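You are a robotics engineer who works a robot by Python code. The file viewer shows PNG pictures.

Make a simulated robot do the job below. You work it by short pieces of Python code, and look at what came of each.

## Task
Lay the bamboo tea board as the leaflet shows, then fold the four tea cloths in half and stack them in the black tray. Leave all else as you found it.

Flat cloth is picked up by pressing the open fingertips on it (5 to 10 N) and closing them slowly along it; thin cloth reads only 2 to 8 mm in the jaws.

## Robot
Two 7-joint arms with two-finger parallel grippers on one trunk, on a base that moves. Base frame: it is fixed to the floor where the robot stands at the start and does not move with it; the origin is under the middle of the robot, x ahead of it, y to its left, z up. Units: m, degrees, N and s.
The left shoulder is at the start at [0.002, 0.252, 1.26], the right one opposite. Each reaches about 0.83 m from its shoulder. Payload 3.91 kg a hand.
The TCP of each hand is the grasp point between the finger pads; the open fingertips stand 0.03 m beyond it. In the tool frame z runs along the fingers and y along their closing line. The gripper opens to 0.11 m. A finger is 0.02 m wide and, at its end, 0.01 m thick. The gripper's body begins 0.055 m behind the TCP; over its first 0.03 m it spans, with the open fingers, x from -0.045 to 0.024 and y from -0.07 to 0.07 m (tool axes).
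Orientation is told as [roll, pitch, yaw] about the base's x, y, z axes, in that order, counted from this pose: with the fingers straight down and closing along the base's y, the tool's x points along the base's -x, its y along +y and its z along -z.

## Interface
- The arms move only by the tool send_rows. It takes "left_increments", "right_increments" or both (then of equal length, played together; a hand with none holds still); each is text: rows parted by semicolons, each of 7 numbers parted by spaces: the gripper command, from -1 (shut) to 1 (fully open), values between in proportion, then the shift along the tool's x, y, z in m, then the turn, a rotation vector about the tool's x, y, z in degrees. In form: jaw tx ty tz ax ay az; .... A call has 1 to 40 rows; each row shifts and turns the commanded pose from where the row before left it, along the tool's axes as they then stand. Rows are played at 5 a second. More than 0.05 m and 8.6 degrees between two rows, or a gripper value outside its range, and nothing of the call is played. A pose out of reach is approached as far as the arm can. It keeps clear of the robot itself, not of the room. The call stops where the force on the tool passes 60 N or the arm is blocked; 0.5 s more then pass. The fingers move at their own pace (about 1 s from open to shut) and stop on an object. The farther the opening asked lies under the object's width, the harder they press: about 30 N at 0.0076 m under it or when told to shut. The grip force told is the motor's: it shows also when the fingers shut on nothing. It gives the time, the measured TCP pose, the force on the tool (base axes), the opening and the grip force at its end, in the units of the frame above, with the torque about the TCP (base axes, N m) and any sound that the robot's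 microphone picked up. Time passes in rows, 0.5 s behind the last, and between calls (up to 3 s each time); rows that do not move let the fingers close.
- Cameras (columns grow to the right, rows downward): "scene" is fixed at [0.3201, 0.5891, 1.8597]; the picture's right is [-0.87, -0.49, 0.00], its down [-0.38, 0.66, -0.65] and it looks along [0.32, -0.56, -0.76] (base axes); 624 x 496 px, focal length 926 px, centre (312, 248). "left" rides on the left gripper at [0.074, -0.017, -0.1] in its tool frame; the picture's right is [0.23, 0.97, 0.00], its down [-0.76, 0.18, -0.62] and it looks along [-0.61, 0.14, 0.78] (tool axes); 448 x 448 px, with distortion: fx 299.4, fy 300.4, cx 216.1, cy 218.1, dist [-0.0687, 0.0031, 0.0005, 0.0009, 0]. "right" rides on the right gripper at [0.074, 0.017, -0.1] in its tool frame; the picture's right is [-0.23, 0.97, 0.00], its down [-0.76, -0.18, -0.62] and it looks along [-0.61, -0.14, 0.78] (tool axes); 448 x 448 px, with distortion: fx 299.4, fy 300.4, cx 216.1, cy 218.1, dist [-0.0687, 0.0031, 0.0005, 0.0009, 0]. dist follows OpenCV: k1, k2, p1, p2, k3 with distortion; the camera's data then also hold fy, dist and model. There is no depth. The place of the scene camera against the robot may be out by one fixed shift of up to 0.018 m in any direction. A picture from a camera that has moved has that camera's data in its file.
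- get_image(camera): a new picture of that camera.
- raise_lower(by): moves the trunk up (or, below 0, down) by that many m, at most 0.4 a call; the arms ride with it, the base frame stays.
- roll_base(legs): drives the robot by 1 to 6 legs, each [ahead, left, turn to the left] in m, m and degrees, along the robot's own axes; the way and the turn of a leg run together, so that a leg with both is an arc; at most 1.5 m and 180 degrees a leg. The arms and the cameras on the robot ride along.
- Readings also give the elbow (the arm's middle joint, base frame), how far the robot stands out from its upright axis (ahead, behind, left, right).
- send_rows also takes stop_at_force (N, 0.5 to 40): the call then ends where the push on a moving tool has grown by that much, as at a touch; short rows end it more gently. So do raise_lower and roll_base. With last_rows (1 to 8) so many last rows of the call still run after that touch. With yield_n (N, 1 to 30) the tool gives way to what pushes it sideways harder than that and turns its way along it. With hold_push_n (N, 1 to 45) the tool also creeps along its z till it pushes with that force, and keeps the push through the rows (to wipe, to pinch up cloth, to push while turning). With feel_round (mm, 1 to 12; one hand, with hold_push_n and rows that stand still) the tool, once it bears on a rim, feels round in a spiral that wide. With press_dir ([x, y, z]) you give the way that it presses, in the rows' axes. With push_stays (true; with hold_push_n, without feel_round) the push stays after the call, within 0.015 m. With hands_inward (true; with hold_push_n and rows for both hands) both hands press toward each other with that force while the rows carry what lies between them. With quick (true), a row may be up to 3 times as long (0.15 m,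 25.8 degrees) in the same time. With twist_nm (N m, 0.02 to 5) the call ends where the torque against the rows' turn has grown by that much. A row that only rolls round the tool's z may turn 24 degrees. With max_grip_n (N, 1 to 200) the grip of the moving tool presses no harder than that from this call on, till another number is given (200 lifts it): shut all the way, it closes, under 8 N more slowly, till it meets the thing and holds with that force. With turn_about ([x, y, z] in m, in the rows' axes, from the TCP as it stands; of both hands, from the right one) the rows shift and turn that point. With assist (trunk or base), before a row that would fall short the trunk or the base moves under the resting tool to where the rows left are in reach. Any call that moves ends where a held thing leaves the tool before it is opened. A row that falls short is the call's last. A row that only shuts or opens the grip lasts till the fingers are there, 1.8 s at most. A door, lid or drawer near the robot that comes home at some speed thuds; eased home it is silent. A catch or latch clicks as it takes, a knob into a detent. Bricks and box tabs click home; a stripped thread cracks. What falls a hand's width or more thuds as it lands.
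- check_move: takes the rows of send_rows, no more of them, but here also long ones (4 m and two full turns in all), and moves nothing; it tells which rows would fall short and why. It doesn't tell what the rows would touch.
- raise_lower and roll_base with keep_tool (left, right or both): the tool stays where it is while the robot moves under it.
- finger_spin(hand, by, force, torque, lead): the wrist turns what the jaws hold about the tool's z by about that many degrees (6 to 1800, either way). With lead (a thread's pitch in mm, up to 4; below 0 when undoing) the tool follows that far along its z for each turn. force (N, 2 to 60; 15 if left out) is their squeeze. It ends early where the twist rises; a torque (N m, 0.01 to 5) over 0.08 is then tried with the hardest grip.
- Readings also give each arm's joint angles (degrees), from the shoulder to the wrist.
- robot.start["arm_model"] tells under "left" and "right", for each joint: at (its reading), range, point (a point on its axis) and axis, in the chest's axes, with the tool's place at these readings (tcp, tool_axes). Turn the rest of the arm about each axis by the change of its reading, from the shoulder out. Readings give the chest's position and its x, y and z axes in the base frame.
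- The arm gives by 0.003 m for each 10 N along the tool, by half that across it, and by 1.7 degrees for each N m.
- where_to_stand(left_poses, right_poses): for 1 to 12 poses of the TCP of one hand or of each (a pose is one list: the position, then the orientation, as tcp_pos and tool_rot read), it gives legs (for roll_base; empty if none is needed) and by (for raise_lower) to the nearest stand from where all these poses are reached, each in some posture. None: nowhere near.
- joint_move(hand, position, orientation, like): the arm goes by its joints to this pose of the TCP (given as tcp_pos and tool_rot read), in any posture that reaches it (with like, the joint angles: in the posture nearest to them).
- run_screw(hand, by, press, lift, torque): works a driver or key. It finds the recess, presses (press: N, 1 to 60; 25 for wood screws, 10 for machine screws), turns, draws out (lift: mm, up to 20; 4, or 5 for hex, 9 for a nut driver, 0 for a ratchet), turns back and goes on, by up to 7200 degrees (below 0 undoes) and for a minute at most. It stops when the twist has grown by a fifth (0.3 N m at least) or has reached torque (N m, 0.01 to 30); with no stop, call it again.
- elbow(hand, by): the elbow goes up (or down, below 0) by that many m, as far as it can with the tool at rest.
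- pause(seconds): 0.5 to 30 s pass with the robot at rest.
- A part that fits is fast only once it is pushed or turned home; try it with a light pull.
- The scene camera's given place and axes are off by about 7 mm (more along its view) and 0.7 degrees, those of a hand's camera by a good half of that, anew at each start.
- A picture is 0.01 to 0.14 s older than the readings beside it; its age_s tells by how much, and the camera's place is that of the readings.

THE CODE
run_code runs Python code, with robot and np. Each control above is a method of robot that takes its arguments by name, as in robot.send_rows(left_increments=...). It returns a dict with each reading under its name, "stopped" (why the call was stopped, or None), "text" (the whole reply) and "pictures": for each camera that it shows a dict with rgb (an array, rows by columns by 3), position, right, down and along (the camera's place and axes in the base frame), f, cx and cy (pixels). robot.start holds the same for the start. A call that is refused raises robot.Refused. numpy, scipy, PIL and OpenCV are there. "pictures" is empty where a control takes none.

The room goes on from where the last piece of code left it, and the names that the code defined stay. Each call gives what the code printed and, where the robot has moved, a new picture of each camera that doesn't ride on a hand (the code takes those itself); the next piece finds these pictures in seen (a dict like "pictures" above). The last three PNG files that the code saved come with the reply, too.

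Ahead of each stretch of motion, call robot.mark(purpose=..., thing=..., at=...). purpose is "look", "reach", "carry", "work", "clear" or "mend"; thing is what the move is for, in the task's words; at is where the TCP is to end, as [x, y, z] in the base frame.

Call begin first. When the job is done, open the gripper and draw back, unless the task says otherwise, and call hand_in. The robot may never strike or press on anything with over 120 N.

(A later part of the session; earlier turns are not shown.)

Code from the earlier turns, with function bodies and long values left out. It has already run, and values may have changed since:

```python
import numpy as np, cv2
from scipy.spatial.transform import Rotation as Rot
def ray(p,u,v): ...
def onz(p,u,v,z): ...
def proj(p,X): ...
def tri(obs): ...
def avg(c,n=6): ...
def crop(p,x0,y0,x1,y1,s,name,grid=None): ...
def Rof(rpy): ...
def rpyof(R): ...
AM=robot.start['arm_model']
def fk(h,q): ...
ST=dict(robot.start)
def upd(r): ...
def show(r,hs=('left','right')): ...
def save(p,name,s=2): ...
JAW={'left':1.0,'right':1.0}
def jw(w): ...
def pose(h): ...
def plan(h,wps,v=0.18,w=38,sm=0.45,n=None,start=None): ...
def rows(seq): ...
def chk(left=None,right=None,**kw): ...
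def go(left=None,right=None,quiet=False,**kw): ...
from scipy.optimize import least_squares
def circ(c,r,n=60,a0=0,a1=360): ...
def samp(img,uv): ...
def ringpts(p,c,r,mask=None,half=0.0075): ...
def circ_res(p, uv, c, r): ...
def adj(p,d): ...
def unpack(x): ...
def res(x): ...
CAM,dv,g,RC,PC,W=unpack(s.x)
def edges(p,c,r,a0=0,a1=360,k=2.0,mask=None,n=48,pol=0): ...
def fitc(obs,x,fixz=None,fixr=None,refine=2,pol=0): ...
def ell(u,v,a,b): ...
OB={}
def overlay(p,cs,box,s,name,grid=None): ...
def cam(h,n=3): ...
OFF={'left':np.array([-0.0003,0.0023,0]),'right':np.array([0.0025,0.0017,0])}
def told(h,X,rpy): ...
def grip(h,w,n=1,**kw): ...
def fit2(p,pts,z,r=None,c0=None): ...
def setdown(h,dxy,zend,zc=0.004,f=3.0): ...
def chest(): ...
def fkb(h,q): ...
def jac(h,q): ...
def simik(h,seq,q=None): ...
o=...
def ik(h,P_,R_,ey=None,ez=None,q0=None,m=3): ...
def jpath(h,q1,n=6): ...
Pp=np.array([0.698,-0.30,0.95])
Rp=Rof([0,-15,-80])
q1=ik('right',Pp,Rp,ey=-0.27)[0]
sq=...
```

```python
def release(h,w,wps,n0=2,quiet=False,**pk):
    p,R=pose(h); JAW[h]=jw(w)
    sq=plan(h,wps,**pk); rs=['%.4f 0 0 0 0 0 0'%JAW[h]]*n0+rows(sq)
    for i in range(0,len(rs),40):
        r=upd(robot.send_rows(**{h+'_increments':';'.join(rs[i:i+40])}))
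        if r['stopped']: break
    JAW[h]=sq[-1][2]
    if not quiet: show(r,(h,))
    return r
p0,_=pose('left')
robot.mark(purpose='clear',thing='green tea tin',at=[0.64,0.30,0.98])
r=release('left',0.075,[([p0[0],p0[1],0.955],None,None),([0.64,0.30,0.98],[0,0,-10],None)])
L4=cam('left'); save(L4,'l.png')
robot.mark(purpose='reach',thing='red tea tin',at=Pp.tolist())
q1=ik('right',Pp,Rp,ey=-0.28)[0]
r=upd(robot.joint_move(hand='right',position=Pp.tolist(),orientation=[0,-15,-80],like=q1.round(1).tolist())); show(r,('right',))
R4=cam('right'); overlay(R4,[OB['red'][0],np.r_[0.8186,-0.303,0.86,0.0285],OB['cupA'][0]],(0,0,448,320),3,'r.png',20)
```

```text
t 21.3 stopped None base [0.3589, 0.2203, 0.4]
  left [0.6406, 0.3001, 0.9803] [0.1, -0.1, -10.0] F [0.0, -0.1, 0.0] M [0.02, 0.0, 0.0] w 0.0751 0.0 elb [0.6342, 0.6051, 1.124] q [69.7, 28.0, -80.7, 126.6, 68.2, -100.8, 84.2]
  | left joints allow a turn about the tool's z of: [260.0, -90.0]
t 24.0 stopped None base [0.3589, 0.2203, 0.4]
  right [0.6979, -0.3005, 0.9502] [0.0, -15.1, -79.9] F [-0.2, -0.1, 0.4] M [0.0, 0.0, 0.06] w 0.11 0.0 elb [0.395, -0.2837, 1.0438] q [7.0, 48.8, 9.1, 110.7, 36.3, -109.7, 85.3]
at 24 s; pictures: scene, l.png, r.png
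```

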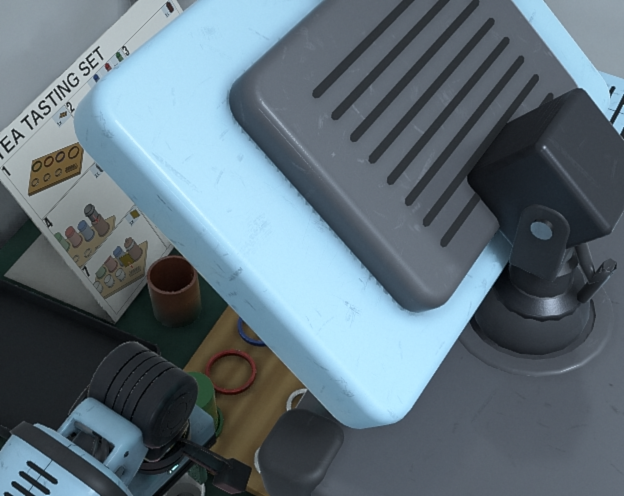

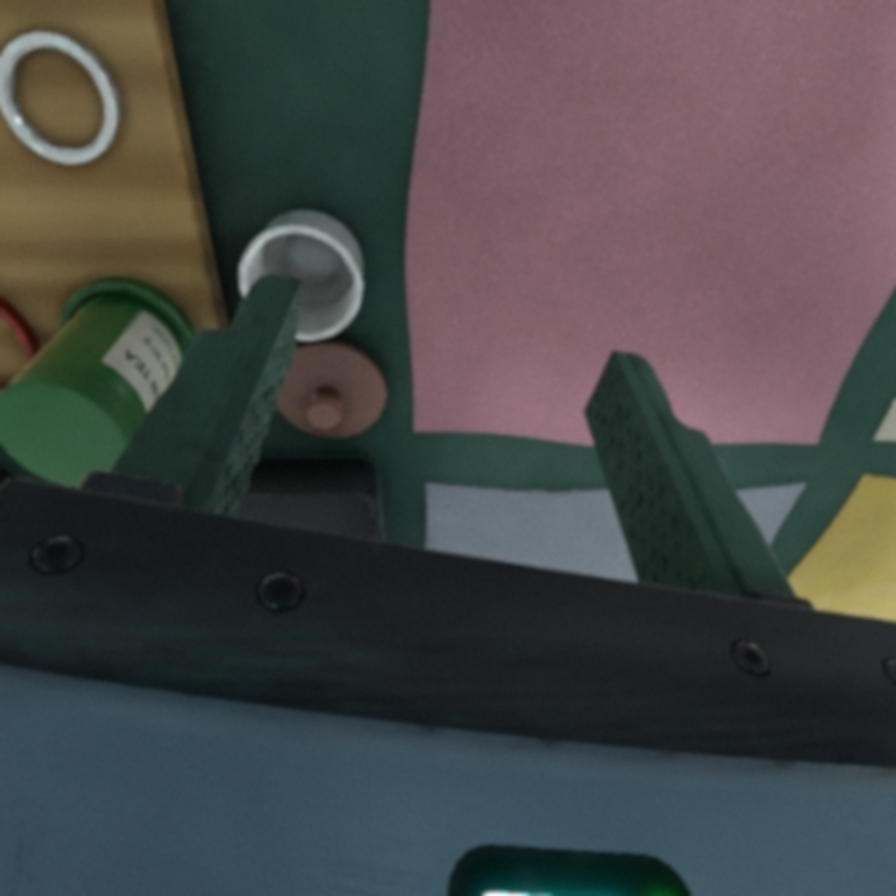

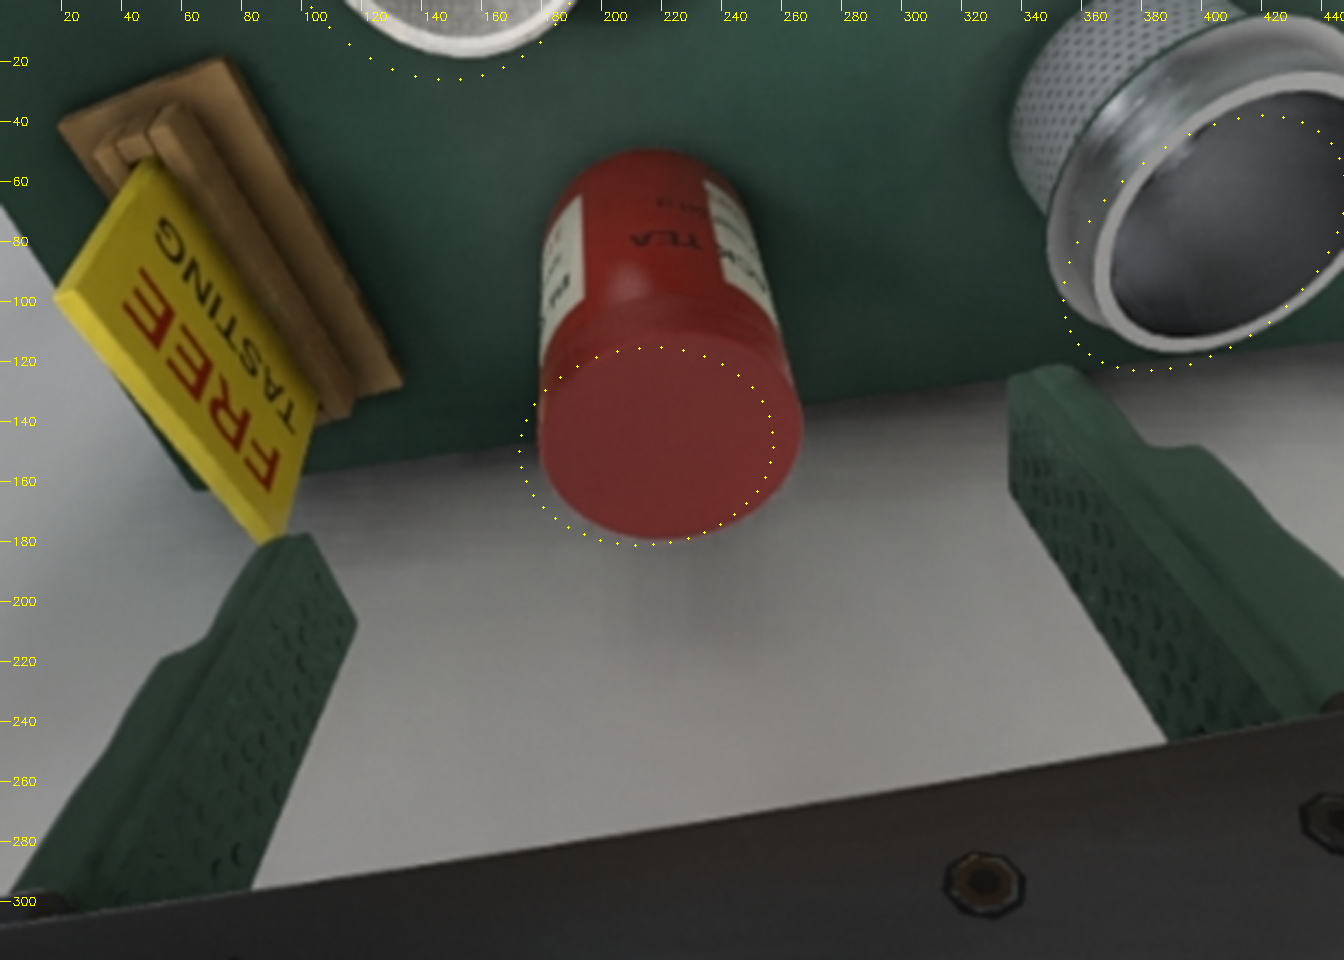

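```python
top=[(179,143),(267,141),(222,179),(195,171),(250,169),(222,110)]
print(fit2(R4,top,0.878),fitc([(R4,top)],[.705,-.328,.878,.0275],fixr=0.0275,refine=0))
bot=[(218,49),(200,54),(187,66),(237,56),(247,69)]
print(fit2(R4,bot,0.802,0.0275,c0=[.705,-.33]))
c=fitc([(R4,top)],[.705,-.328,.878,.0275],fixr=0.0275,refine=0)[0]
print('str',fit2(R4,[(364,88),(392,116.5),(432,24),(385,47),(425,106)],0.861,c0=[.82,-.3]))
print('card',onz(R4,20,99,0.873),onz(R4,90,180,0.873))
```

```text
(array([ 0.7059, -0.3286,  0.0276]), 0.43) (array([ 0.7058, -0.3278,  0.879 ,  0.0275]), 0.46)
(array([ 0.7054, -0.3283,  0.0275]), 0.39)
str (array([ 0.8232, -0.2959,  0.0295]), 0.19)
card [ 0.5947 -0.2854  0.873 ] [ 0.6095 -0.3521  0.873 ]
at 24 s; pictures: none, as the robot has not moved
```

```python
o=[0,-15,-80]; g=told('right',[0.7056,-0.3283,0.858],o)
robot.mark(purpose='reach',thing='red tea tin',at=g.tolist())
r=go(right=[(g+[-0.001,0.008,0.055],o,0.078,0.1),(g,None,None,0.1)])
r=grip('right',0,max_grip_n=15)
b=cam('right'); save(b,'b.png')
if 0.048<ST['right_gripper_width']<0.058:
    zg=ST['right_tcp_pos'][2]; p0,_=pose('right'); o2=[0,-15,-45]
    t=told('right',[RC['red'][0],RC['red'][1],zg+0.028],o2)
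    wp=[(p0+[0,0.005,0.065],None,None),([0.72,-0.10,0.93],[0,-15,-58],None),([t[0],t[1],0.925],o2,None),(t,None,None,0.1)]
    print(chk(right=wp))
    robot.mark(purpose='carry',thing='red tea tin',at=[t[0],t[1],zg+0.016])
    r=go(right=wp)
    a=cam('right',4); zb=0.802+(a['tcp'][2]-zg); tc=a['tcp']+a['R']@OFF['right']
    overlay(a,[np.r_[tc[:2],zb,0.0275],np.r_[RC['red'],0.0307]],(130,50,320,220),7,'a.png',10); save(a,'c.png')
```

```text
t 26.1 stopped None base [0.3589, 0.2203, 0.4]
  right [0.704, -0.3296, 0.858] [-0.1, -15.0, -79.9] F [-0.1, 0.4, 0.2] M [-0.07, 0.0, 0.05] w 0.078 0.1 elb [0.387, -0.279, 1.037] q [4.9, 48.0, 2.7, 97.0, 33.3, -92.9, 82.8]
  | right joints allow a turn about the tool's z of: [190.0, -280.0]
t 27.5 stopped None base [0.3589, 0.2203, 0.4]
  right [0.7045, -0.3302, 0.8584] [-0.2, -15.0, -79.9] F [0.2, 0.1, 0.5] M [-0.02, 0.04, 0.05] w 0.053 14.8 elb [0.3881, -0.2789, 1.037] q [5.0, 48.1, 2.8, 97.0, 33.3, -93.0, 82.7]
  | right joints allow a turn about the tool's z of: [190.0, -280.0]
['every row is in reach']
t 31.2 stopped None base [0.3588, 0.2203, 0.4]
  right [0.7264, 0.0612, 0.8873] [0.1, -15.2, -45.2] F [-0.3, 0.0, -0.5] M [0.0, -0.03, 0.05] w 0.053 14.5 elb [0.5719, -0.187, 1.05] q [49.6, 33.0, -69.3, 114.1, 37.4, -103.8, 114.2]
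  | right joints allow a turn about the tool's z of: [80.0, -320.0]
at 31 s; pictures: scene, b.png, a.png, c.png
```

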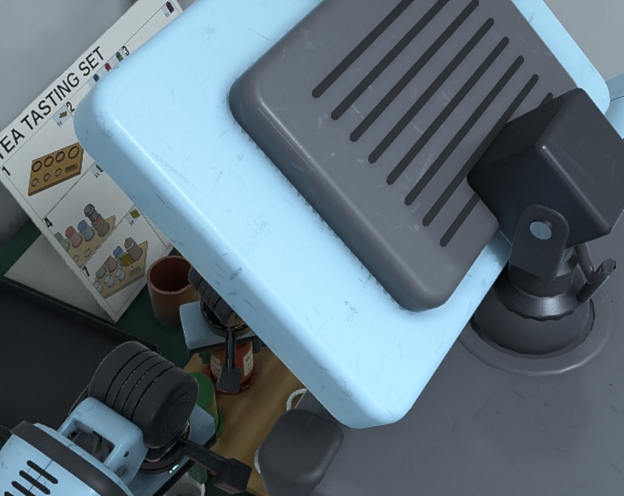

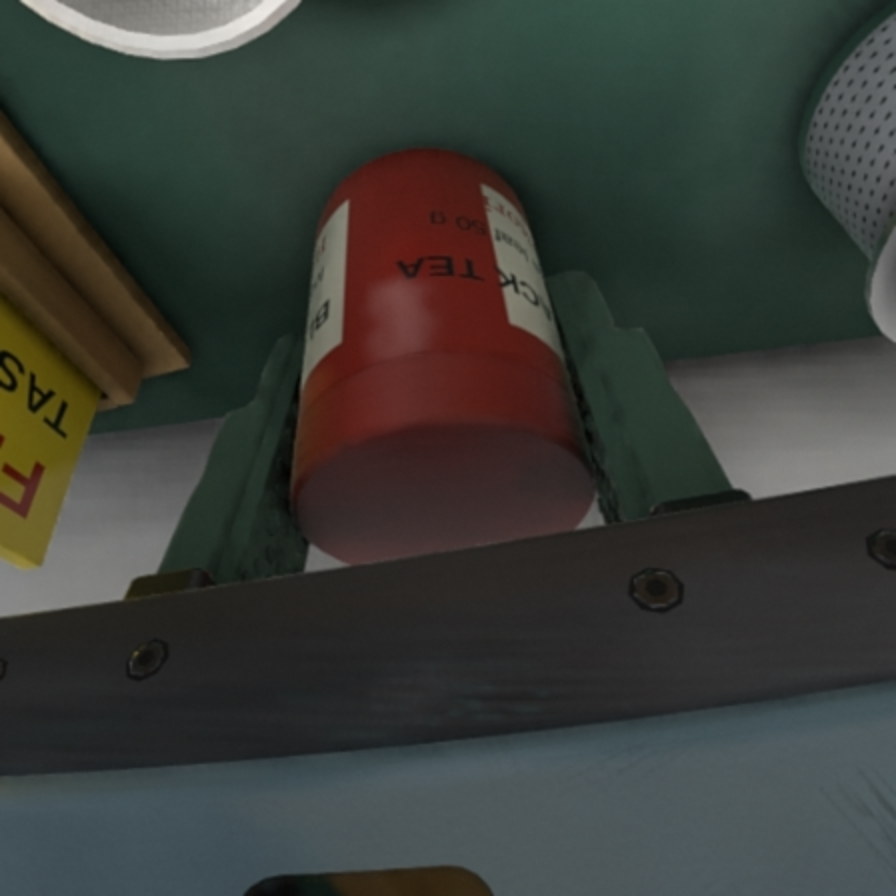

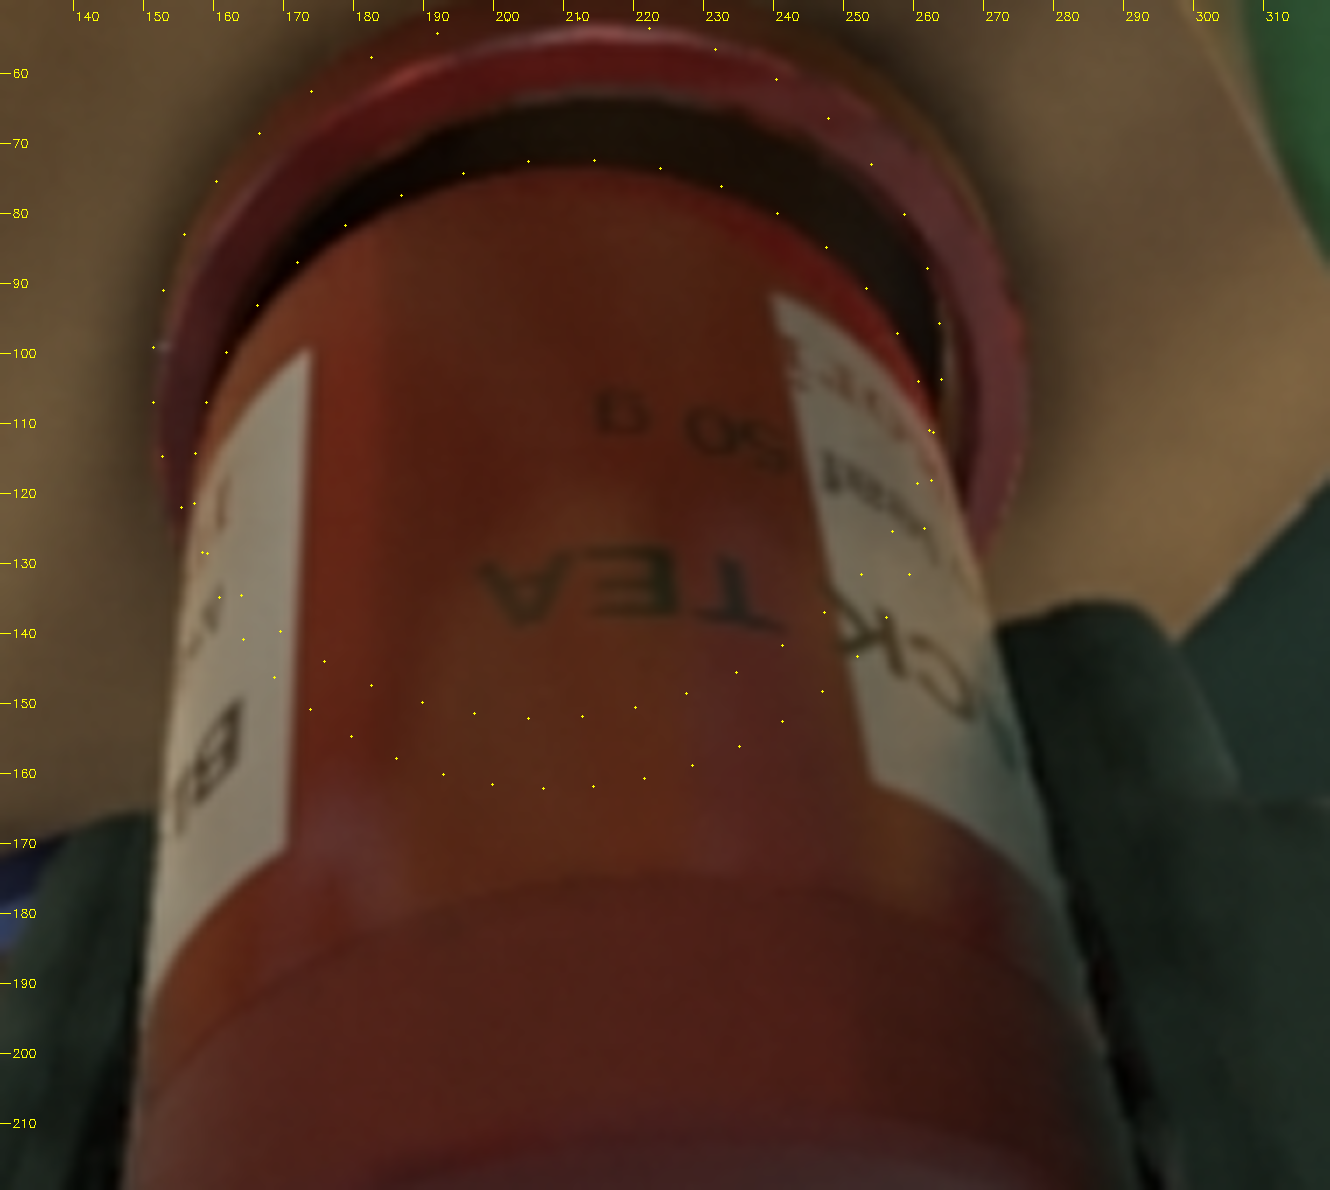

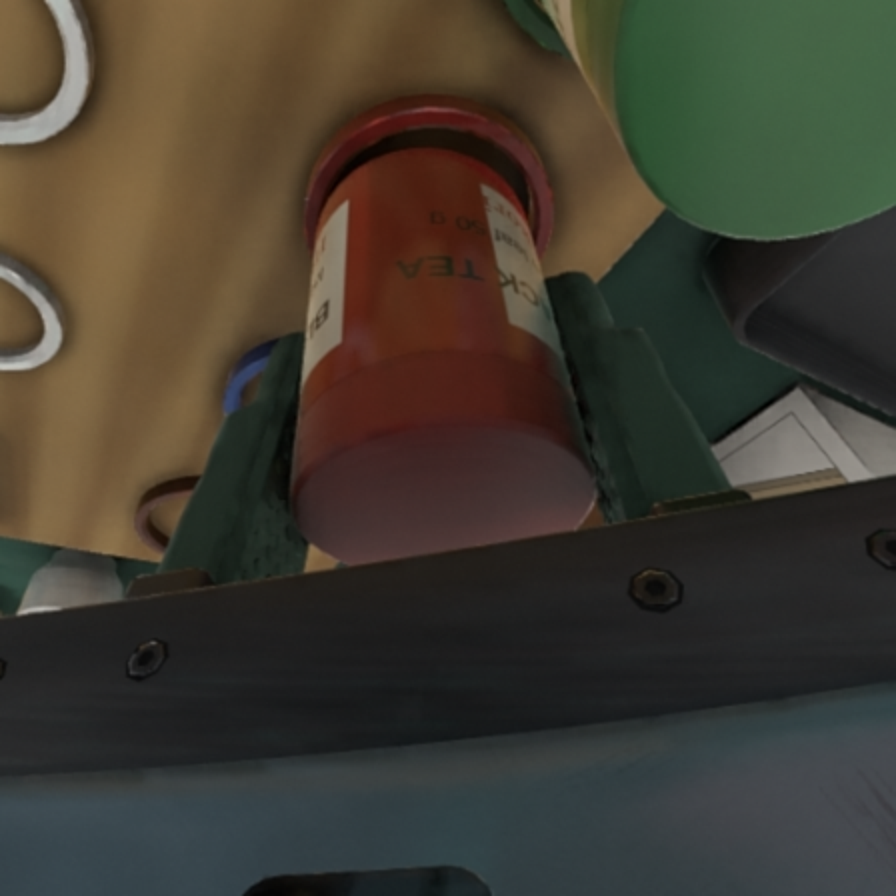

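```python
inn=[(163,95),(170,82.5),(185,70),(200,64.5),(217,63),(235,66),(250,73.5),(262,86),(268.5,102),(267,120)]
out=[(152.5,100),(165,76.5),(185,60),(217,53.5),(245,61),(265,77),(275.5,100),(274.5,118),(153.5,120)]
tb=[(166,95),(180,81.5),(196,75),(213,73.2),(232,76.5),(248,85.5),(258,98)]
for z in (0.8215,0.823): print(fit2(a,inn,z),fit2(a,out,z))
print(fit2(a,tb,zb),fit2(a,tb,zb,0.0275),tc)
d=(fit2(a,inn,0.822)[0][:2]+fit2(a,out,0.822)[0][:2])/2-fit2(a,tb,zb,0.0275)[0][:2]; print(d)
```

```text
(array([0.7295, 0.0632, 0.0301]), 0.15) (array([0.7292, 0.0636, 0.0338]), 0.24)
(array([0.7288, 0.064 , 0.0298]), 0.15) (array([0.7286, 0.0644, 0.0334]), 0.24)
(array([0.7262, 0.064 , 0.0274]), 0.08) (array([0.7262, 0.0639, 0.0275]), 0.08) [0.7259 0.0641 0.8866]
[ 0.0029 -0.0003]
at 31 s; pictures: none, as the robot has not moved
```

```python
r=setdown('right',(0.0026,0.0001),0.869)
a=cam('right',4); crop(a,130,40,320,200,6,'a.png',10); print(a['tcp'][2]-zg)
```

```text
t 33.2 stopped stopped in row 7 (right hand): the force on the tool changed by as much as was asked; the commanded pose now lies on the row's line, as far along as the tool got base [0.3588, 0.2203, 0.4]
  right [0.729, 0.0614, 0.8743] [0.0, -15.2, -45.2] F [-0.3, 0.2, 0.3] M [0.0, 0.05, 0.04] w 0.053 14.4 elb [0.5689, -0.1861, 1.046] q [48.7, 32.7, -69.8, 112.1, 36.2, -102.0, 113.4]
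  | right joints allow a turn about the tool's z of: [110.0, -320.0]
  | stopped in row 7 (right hand): the force on the tool changed by as much as was asked; the commanded pose now lies on the row's line, as far along as the tool got
0.015899999999999914
at 33 s; pictures: scene, a.png
```

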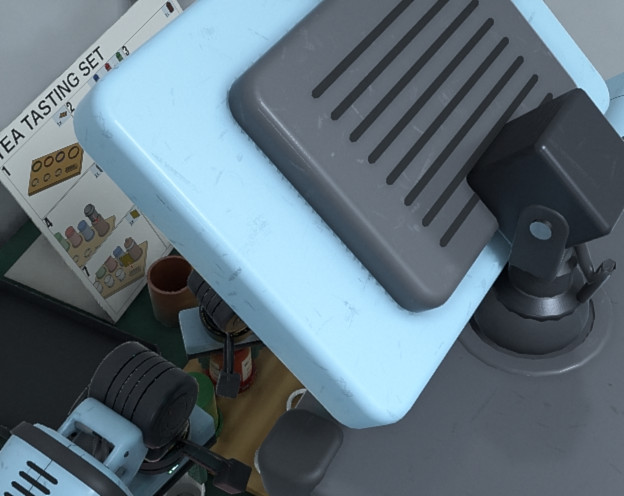

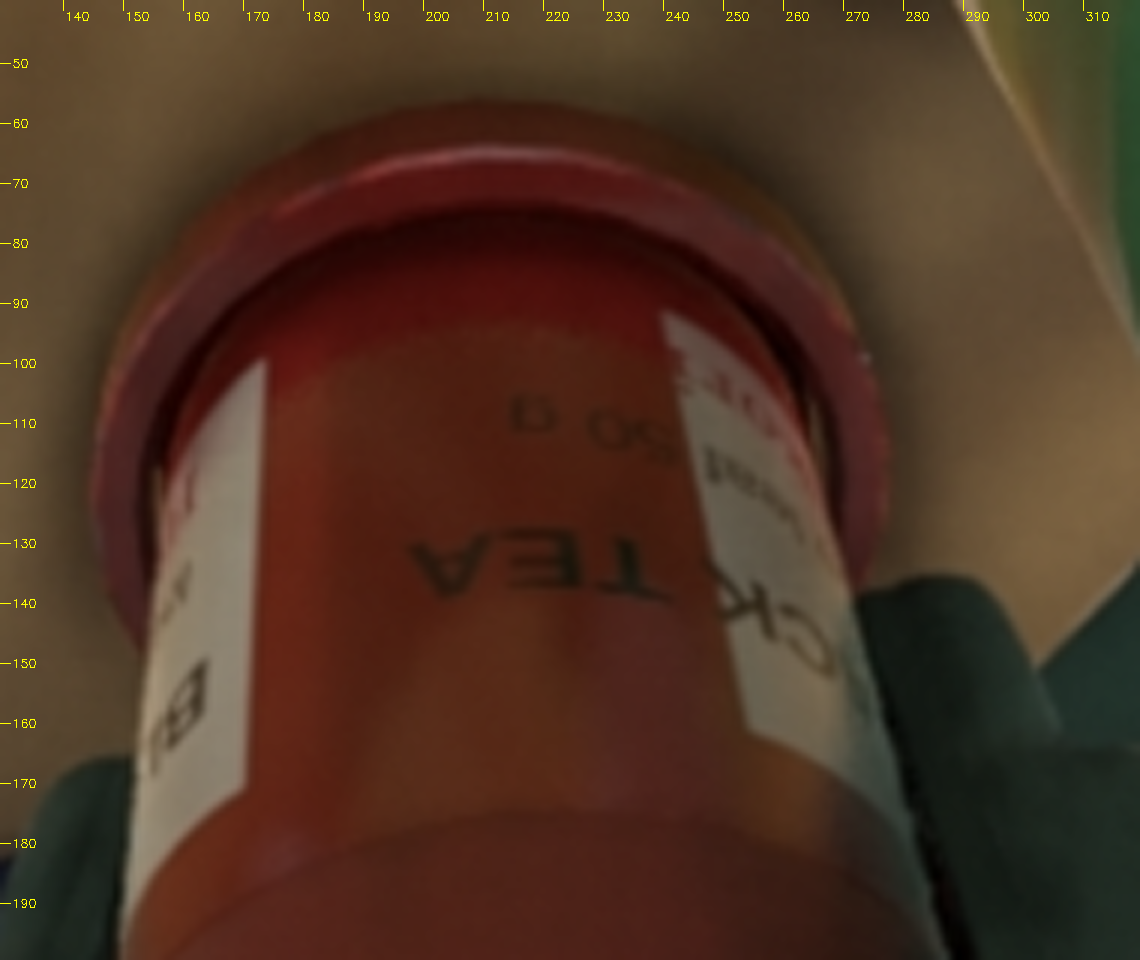

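```python
cL=onz(W['S0'],115,323,.801); cR=onz(W['S0'],258,137,.801); e=(cL-cR)/np.linalg.norm(cL-cR)
for c,uv in ((cL,(0,178)),(cR,(172,0))):
    o_,d_=ray(W['S0'],*uv); X=o_+d_*((c-o_)@e)/(d_@e); print(X,X-c)
p0,_=pose('right'); o=[0,-15,10]
wp=[(p0+[-0.004,0.004,0.075],None,None),([0.78,-0.10,0.96],[0,-15,-15],0.078),([0.845,-0.207,0.945],o,None)]
print(chk(right=wp))
for x in simik('right',plan('right',wp))[::4]: print(x[0].round(0),x[1],round(x[3],4))
robot.mark(purpose='reach',thing='blue tea tin',at=[0.862,-0.204,0.862])
r=release('right',0.072,wp)
R5=cam('right'); overlay(R5,[OB['blue'][0],np.r_[0.8186,-0.303,0.86,0.0285],OB['cupB'][0]],(0,0,448,320),3,'r.png',20)
```

```text
[1.0456 0.0761 1.0279] [0.1307 0.0085 0.2269]
[ 1.0833 -0.347   1.024 ] [0.1409 0.0092 0.223 ]
['every row is in reach']
[  49.   33.  -70.  112.   36. -102.  113.] [ 0.5691 -0.1853  1.0464] 0.0
[  54.   37.  -65.  120.   45. -108.  109.] [ 0.5799 -0.209   1.0777] 0.0
[ 55.  59. -61. 116.  55. -86.  69.] [ 0.52   -0.3017  1.142 ] 0.0
[ 58.  64. -60.  94.  68. -71.  19.] [ 0.5059 -0.3177  1.1641] 0.0
t 36.9 stopped None base [0.3589, 0.2203, 0.4]
  right [0.8452, -0.207, 0.9443] [0.2, -15.0, 9.8] F [-0.1, 0.3, 0.1] M [-0.02, -0.03, 0.0] w 0.078 0.0 elb [0.5102, -0.3199, 1.1769] q [63.1, 64.9, -67.3, 91.6, 71.9, -67.6, 16.5]
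  | right joints allow a turn about the tool's z of: [160.0, -190.0]
at 37 s; pictures: scene, r.png
```

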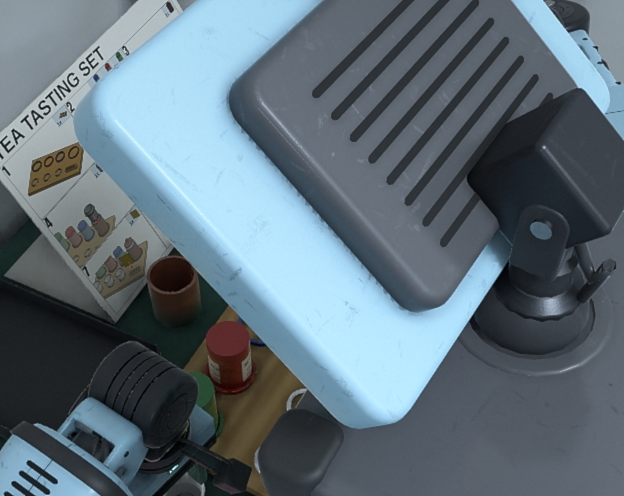

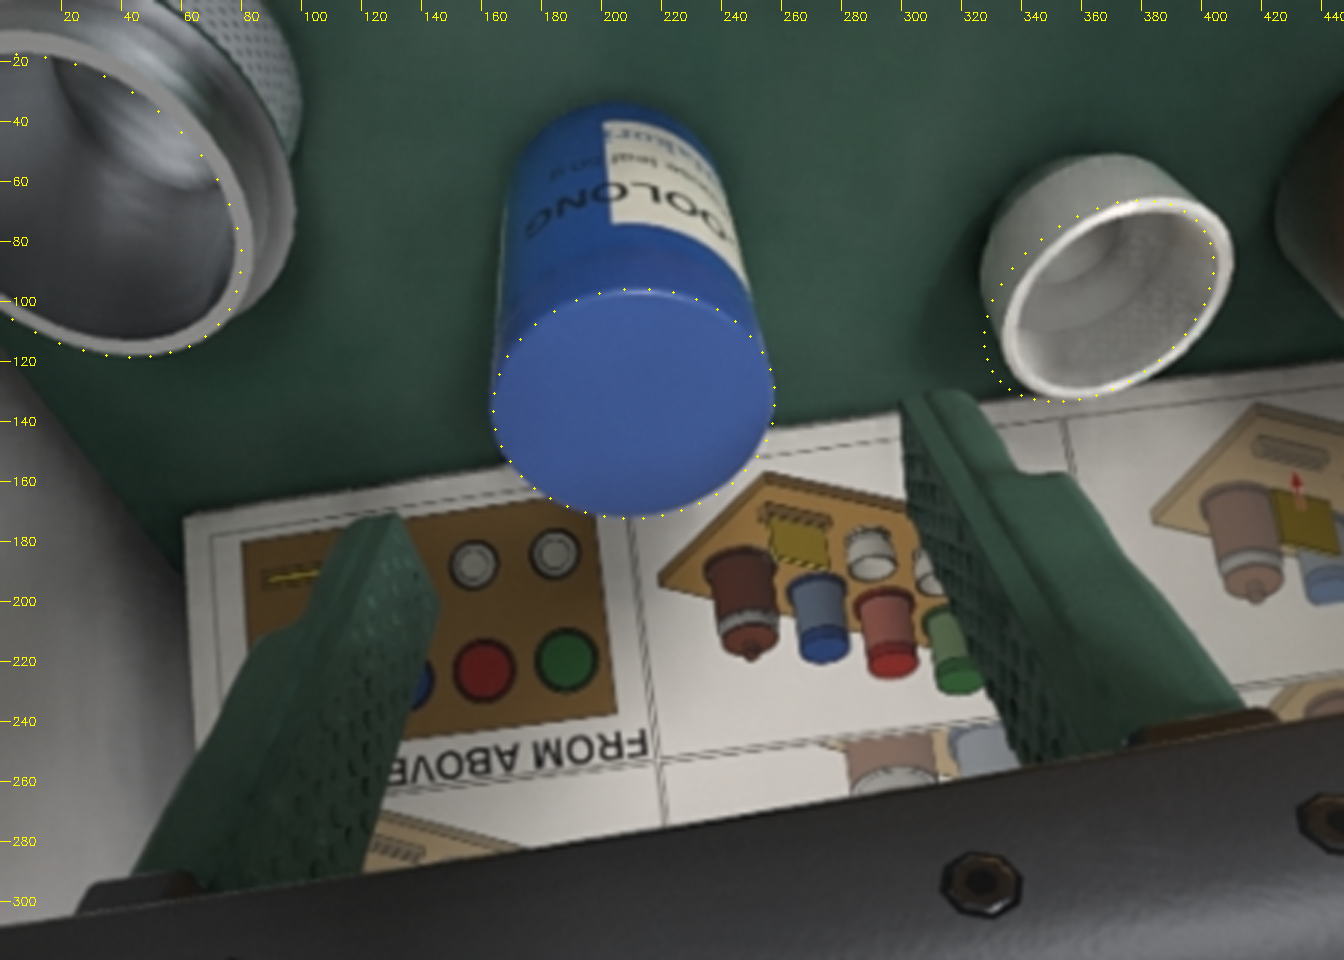

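```python
def elb(h,wp,q=None,start=None,pr=False):
    o=simik(h,plan(h,wp,start=start),q); E=np.array([x[1] for x in o]); Q=np.array([x[0] for x in o])
    print(h,'elbow y',E[:,1].min().round(3),E[:,1].max().round(3),'z min',E[:,2].min().round(3),'err',round(max(x[3] for x in o),4),'qend',Q[-1].round(0),'elb end',E[-1])
    return E,Q
o=[0,-15,10]; g=told('right',[0.8596,-0.2058,0.860],o); o2=[0,-15,30]
t=told('right',[RC['blue'][0]+0.002,RC['blue'][1],0.888],o2)
w1=[(g+[-0.008,-0.001,0.05],o,0.074,0.1),(g,None,None,0.1)]
w2=[(g+[-0.005,0,0.055],None,None),([0.79,-0.10,0.92],[0,-15,22],None),([t[0],t[1],0.915],o2,None),(t,None,None,0.1)]
E,Q=elb('right',w1+w2); print(chk(right=w1+w2))
if E[:,1].min()>-0.323:
    robot.mark(purpose='reach',thing='blue tea tin',at=g.tolist())
    r=go(right=w1); r=grip('right',0,max_grip_n=15)
    if 0.048<ST['right_gripper_width']<0.058:
        zg=ST['right_tcp_pos'][2]
        robot.mark(purpose='carry',thing='blue tea tin',at=[t[0],t[1],zg+0.016])
        r=go(right=w2)
        a=cam('right',4); zb=0.802+(a['tcp'][2]-zg); tc=a['tcp']+a['R']@OFF['right']
        overlay(a,[np.r_[tc[:2],zb,0.0275],np.r_[RC['blue'][:2],0.823,0.0297]],(130,35,320,180),7,'a.png',10); save(a,'c.png')
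```

```text
right elbow y -0.319 -0.296 z min 1.132 err 0.0 qend [ 55.  58. -76. 119.  53. -69.  33.] elb end [ 0.5209 -0.2963  1.1316]
['every row is in reach']
t 38.6 stopped None base [0.3589, 0.2203, 0.4]
  right [0.8624, -0.2066, 0.8602] [0.2, -15.0, 9.9] F [0.0, 0.2, 0.2] M [0.0, 0.0, -0.01] w 0.0751 0.1 elb [0.5312, -0.2931, 1.1384] q [57.5, 56.9, -68.7, 78.8, 68.9, -59.1, 12.2]
  | right joints allow a turn about the tool's z of: [160.0, -180.0]
t 40.2 stopped None base [0.3589, 0.2203, 0.4]
  right [0.8624, -0.2068, 0.8603] [0.1, -15.0, 10.4] F [-0.2, 0.2, 0.6] M [-0.02, -0.02, 0.0] w 0.0534 14.2 elb [0.5312, -0.2931, 1.1384] q [57.5, 56.9, -68.7, 78.7, 69.0, -59.1, 11.6]
  | right joints allow a turn about the tool's z of: [160.0, -180.0]
t 43.1 stopped None base [0.3589, 0.2203, 0.4]
  right [0.7353, -0.0218, 0.8881] [-0.1, -15.1, 29.8] F [-0.5, 0.1, -0.6] M [0.01, -0.06, -0.02] w 0.0532 15.2 elb [0.5211, -0.2962, 1.1311] q [55.3, 57.8, -75.7, 118.5, 52.4, -68.8, 33.0]
  | right joints allow a turn about the tool's z of: [200.0, -230.0]
at 43 s; pictures: scene, a.png, c.png
```

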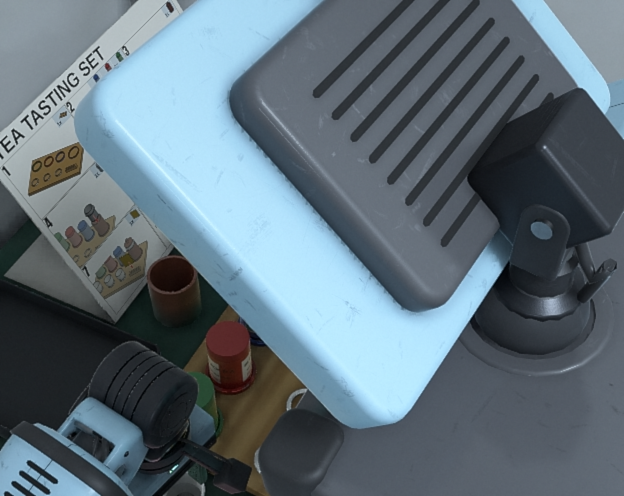

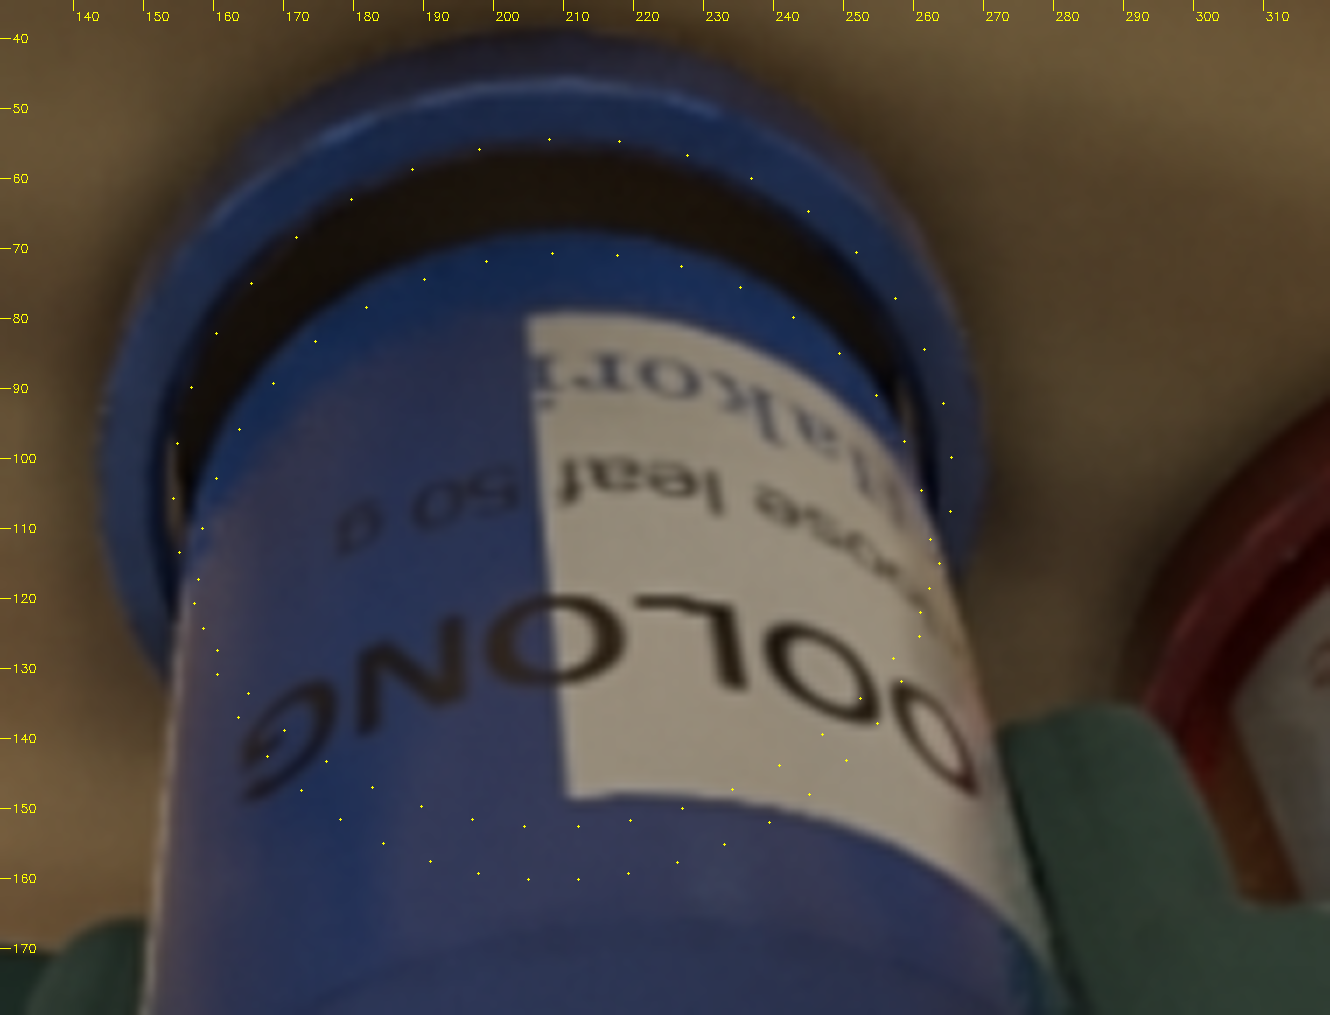

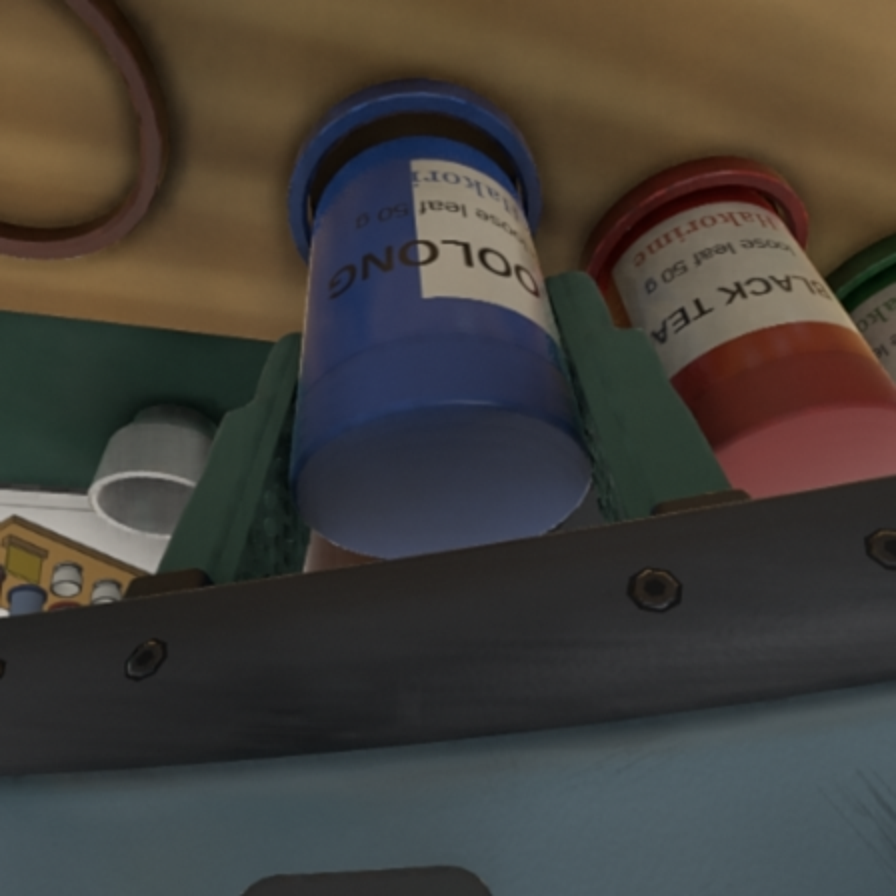

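```python
inn=[(151,105),(153.5,90),(163,74),(180,61.5),(208,55),(228,57.5),(245,66.5),(257,81),(263,98),(152.5,120)]
tb=[(159,101),(168,85.5),(185,72.5),(210,67.5),(230,71),(245,80.5),(256,93)]
print(fit2(a,inn,0.823),fit2(a,tb,zb),fit2(a,tb,zb,0.0275))
d=fit2(a,inn,0.823)[0][:2]-fit2(a,tb,zb,0.0275)[0][:2]; print(d)
if np.linalg.norm(d)<0.004:
    r=setdown('right',d,0.871)
    a=cam('right',4); crop(a,130,40,320,200,6,'a.png',10); print(a['tcp'][2]-zg)
```

```text
(array([ 0.7313, -0.0232,  0.0303]), 0.17) (array([ 0.7305, -0.0229,  0.0268]), 0.12) (array([ 0.7313, -0.0226,  0.0275]), 0.22)
[ 0.     -0.0006]
t 44.5 stopped stopped in row 4 (right hand): the force on the tool changed by as much as was asked; the commanded pose now lies on the row's line, as far along as the tool got base [0.3589, 0.2203, 0.4]
  right [0.7355, -0.0228, 0.8833] [-0.1, -15.1, 29.8] F [-0.6, -0.1, -0.3] M [0.03, -0.01, -0.01] w 0.0532 14.6 elb [0.5208, -0.2952, 1.1301] q [54.8, 57.6, -75.8, 117.8, 52.1, -68.2, 32.7]
  | right joints allow a turn about the tool's z of: [200.0, -230.0]
  | stopped in row 4 (right hand): the force on the tool changed by as much as was asked; the commanded pose now lies on the row's line, as far along as the tool got
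0.02300000000000002
at 44 s; pictures: scene, a.png
```

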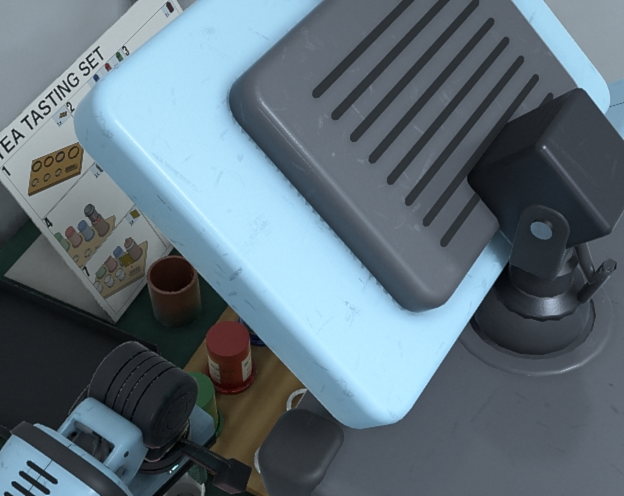

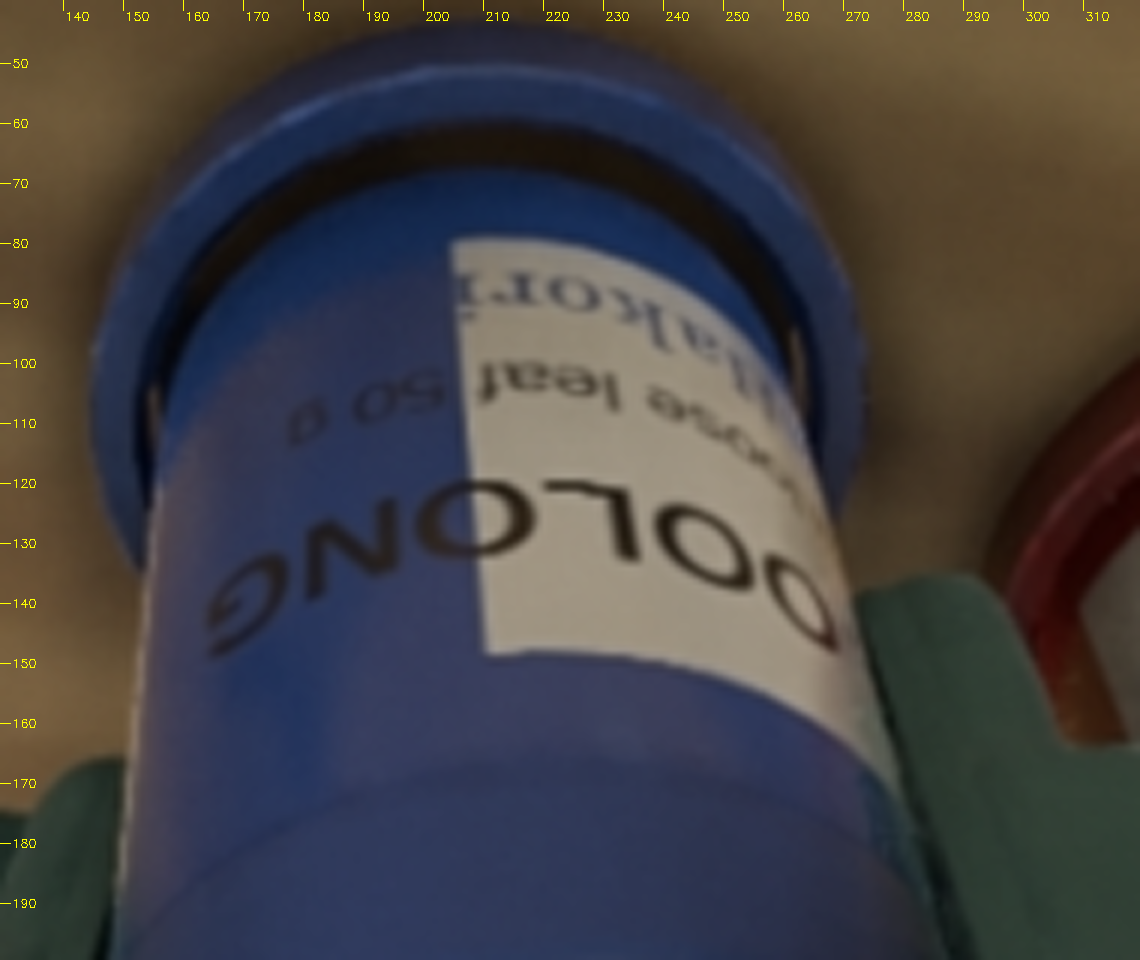

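```python
inn=[(152,110),(155,94),(165,78),(182,65.5),(210,59.3),(230,62),(247,71),(260,86),(266,103)]
print(fit2(a,inn,0.824),fit2(a,tb,0.825),fit2(a,inn,0.824,0.0297),fit2(a,tb,0.825,0.0275))
d=fit2(a,inn,0.824,0.0297)[0][:2]-fit2(a,tb,0.825,0.0275)[0][:2]; print(d)
robot.mark(purpose='mend',thing='blue tea tin',at=[0.7335,-0.0238,0.876])
r=setdown('right',(-0.0021,-0.0010),0.871,zc=-0.0003)
a=cam('right',4); crop(a,130,40,320,200,6,'a.png',10); print(a['tcp'][2]-zg)
```

```text
(array([ 0.7302, -0.0237,  0.0297]), 0.06) (array([ 0.7307, -0.0239,  0.0268]), 0.12) (array([ 0.7302, -0.0237,  0.0297]), 0.06) (array([ 0.7316, -0.0236,  0.0275]), 0.22)
[-0.0013 -0.0001]
t 46.2 stopped stopped in row 6 (right hand): the force on the tool changed by as much as was asked; the commanded pose now lies on the row's line, as far along as the tool got base [0.3589, 0.2203, 0.4]
  right [0.7337, -0.0236, 0.8778] [-0.1, -15.1, 29.8] F [-0.7, 0.2, 0.1] M [0.03, -0.06, -0.02] w 0.0532 14.5 elb [0.5191, -0.2958, 1.1281] q [54.1, 57.7, -76.0, 117.6, 51.4, -67.5, 32.7]
  | right joints allow a turn about the tool's z of: [200.0, -230.0]
  | stopped in row 6 (right hand): the force on the tool changed by as much as was asked; the commanded pose now lies on the row's line, as far along as the tool got
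0.01750000000000007
at 46 s; pictures: scene, a.png
```

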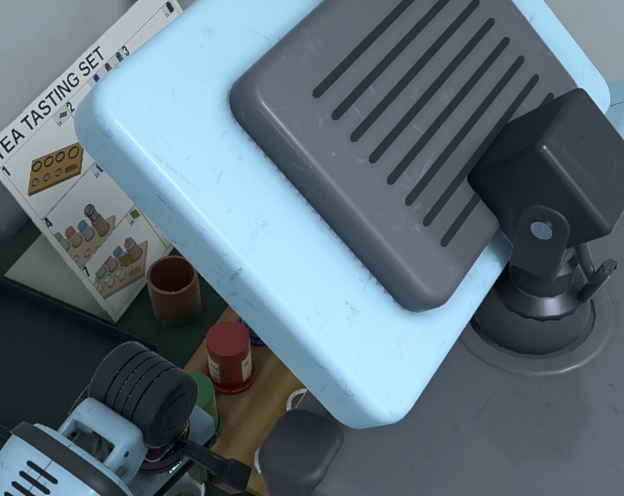

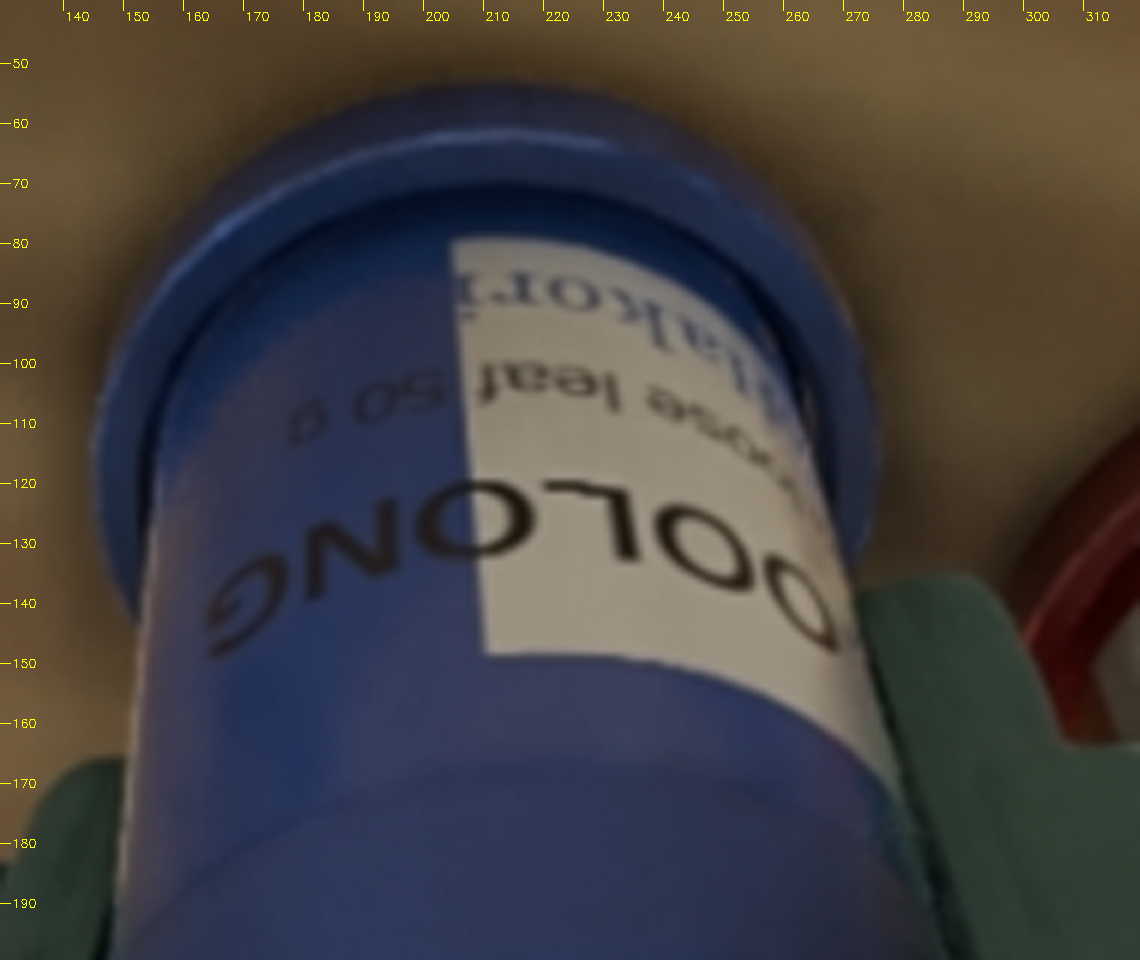

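```python
p0,R0_=pose('right')
w0=[(p0+[0.0,0,0.07],[0,-15,30],None)]
E,Q=elb('right',w0)
o=[0,-5,0]; Pp=np.array([0.848,0.0,0.955]); g=told('right',[0.858,0.001,0.858],o); o2=[0,-5,-35]
t=told('right',[0.725,-0.126,0.888],o2)
for ey in (-0.2,-0.15,-0.1):
    q1,e1,err=ik('right',Pp,Rof(o),ey=ey,q0=Q[-1]); print(q1.round(0),e1,err)
    wp=[(g,None,None),(g+[0,0,0.06],None,None),([0.83,-0.09,0.925],[0,-5,-15],None),([t[0],t[1],0.92],o2,None),(t,None,None),(t+[0,0,0.08],None,None),([0.81,-0.28,0.95],[0,-12,-60],None),([0.82,-0.3,0.86],None,None)]
    elb('right',wp,q=q1,start=(Pp,Rof(o)))
```

```text
right elbow y -0.306 -0.296 z min 1.128 err 0.0 qend [ 60.  61. -72. 124.  59. -75.  33.] elb end [ 0.5223 -0.3055  1.1551]
[ 59.  35. -54.  93.  56. -98.  45.] [ 0.6011 -0.2     1.0972] 5.511797599099134e-05
right elbow y -0.322 -0.185 z min 1.074 err 0.0 qend [ 41.  56. -41.  76.  52. -78.  72.] elb end [ 0.4982 -0.2933  1.103 ]
[  47.   24.  -33.   93.   39. -110.   34.] [ 0.5833 -0.15    1.0385] 8.3214129243604e-05
right elbow y -0.261 -0.141 z min 1.008 err 0.0 qend [ 30.  41. -11.  76.  32. -90.  59.] elb end [ 0.4924 -0.2447  1.038 ]
[  45.   21.  -29.   93.   35. -112.   31.] [ 0.5798 -0.1368  1.0286] 0.6964769285081275
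right elbow y -0.26 -0.129 z min 0.991 err 0.0 qend [ 30.  41. -11.  76.  32. -90.  59.] elb end [ 0.4925 -0.2437  1.037 ]
at 46 s; pictures: none, as the robot has not moved
```

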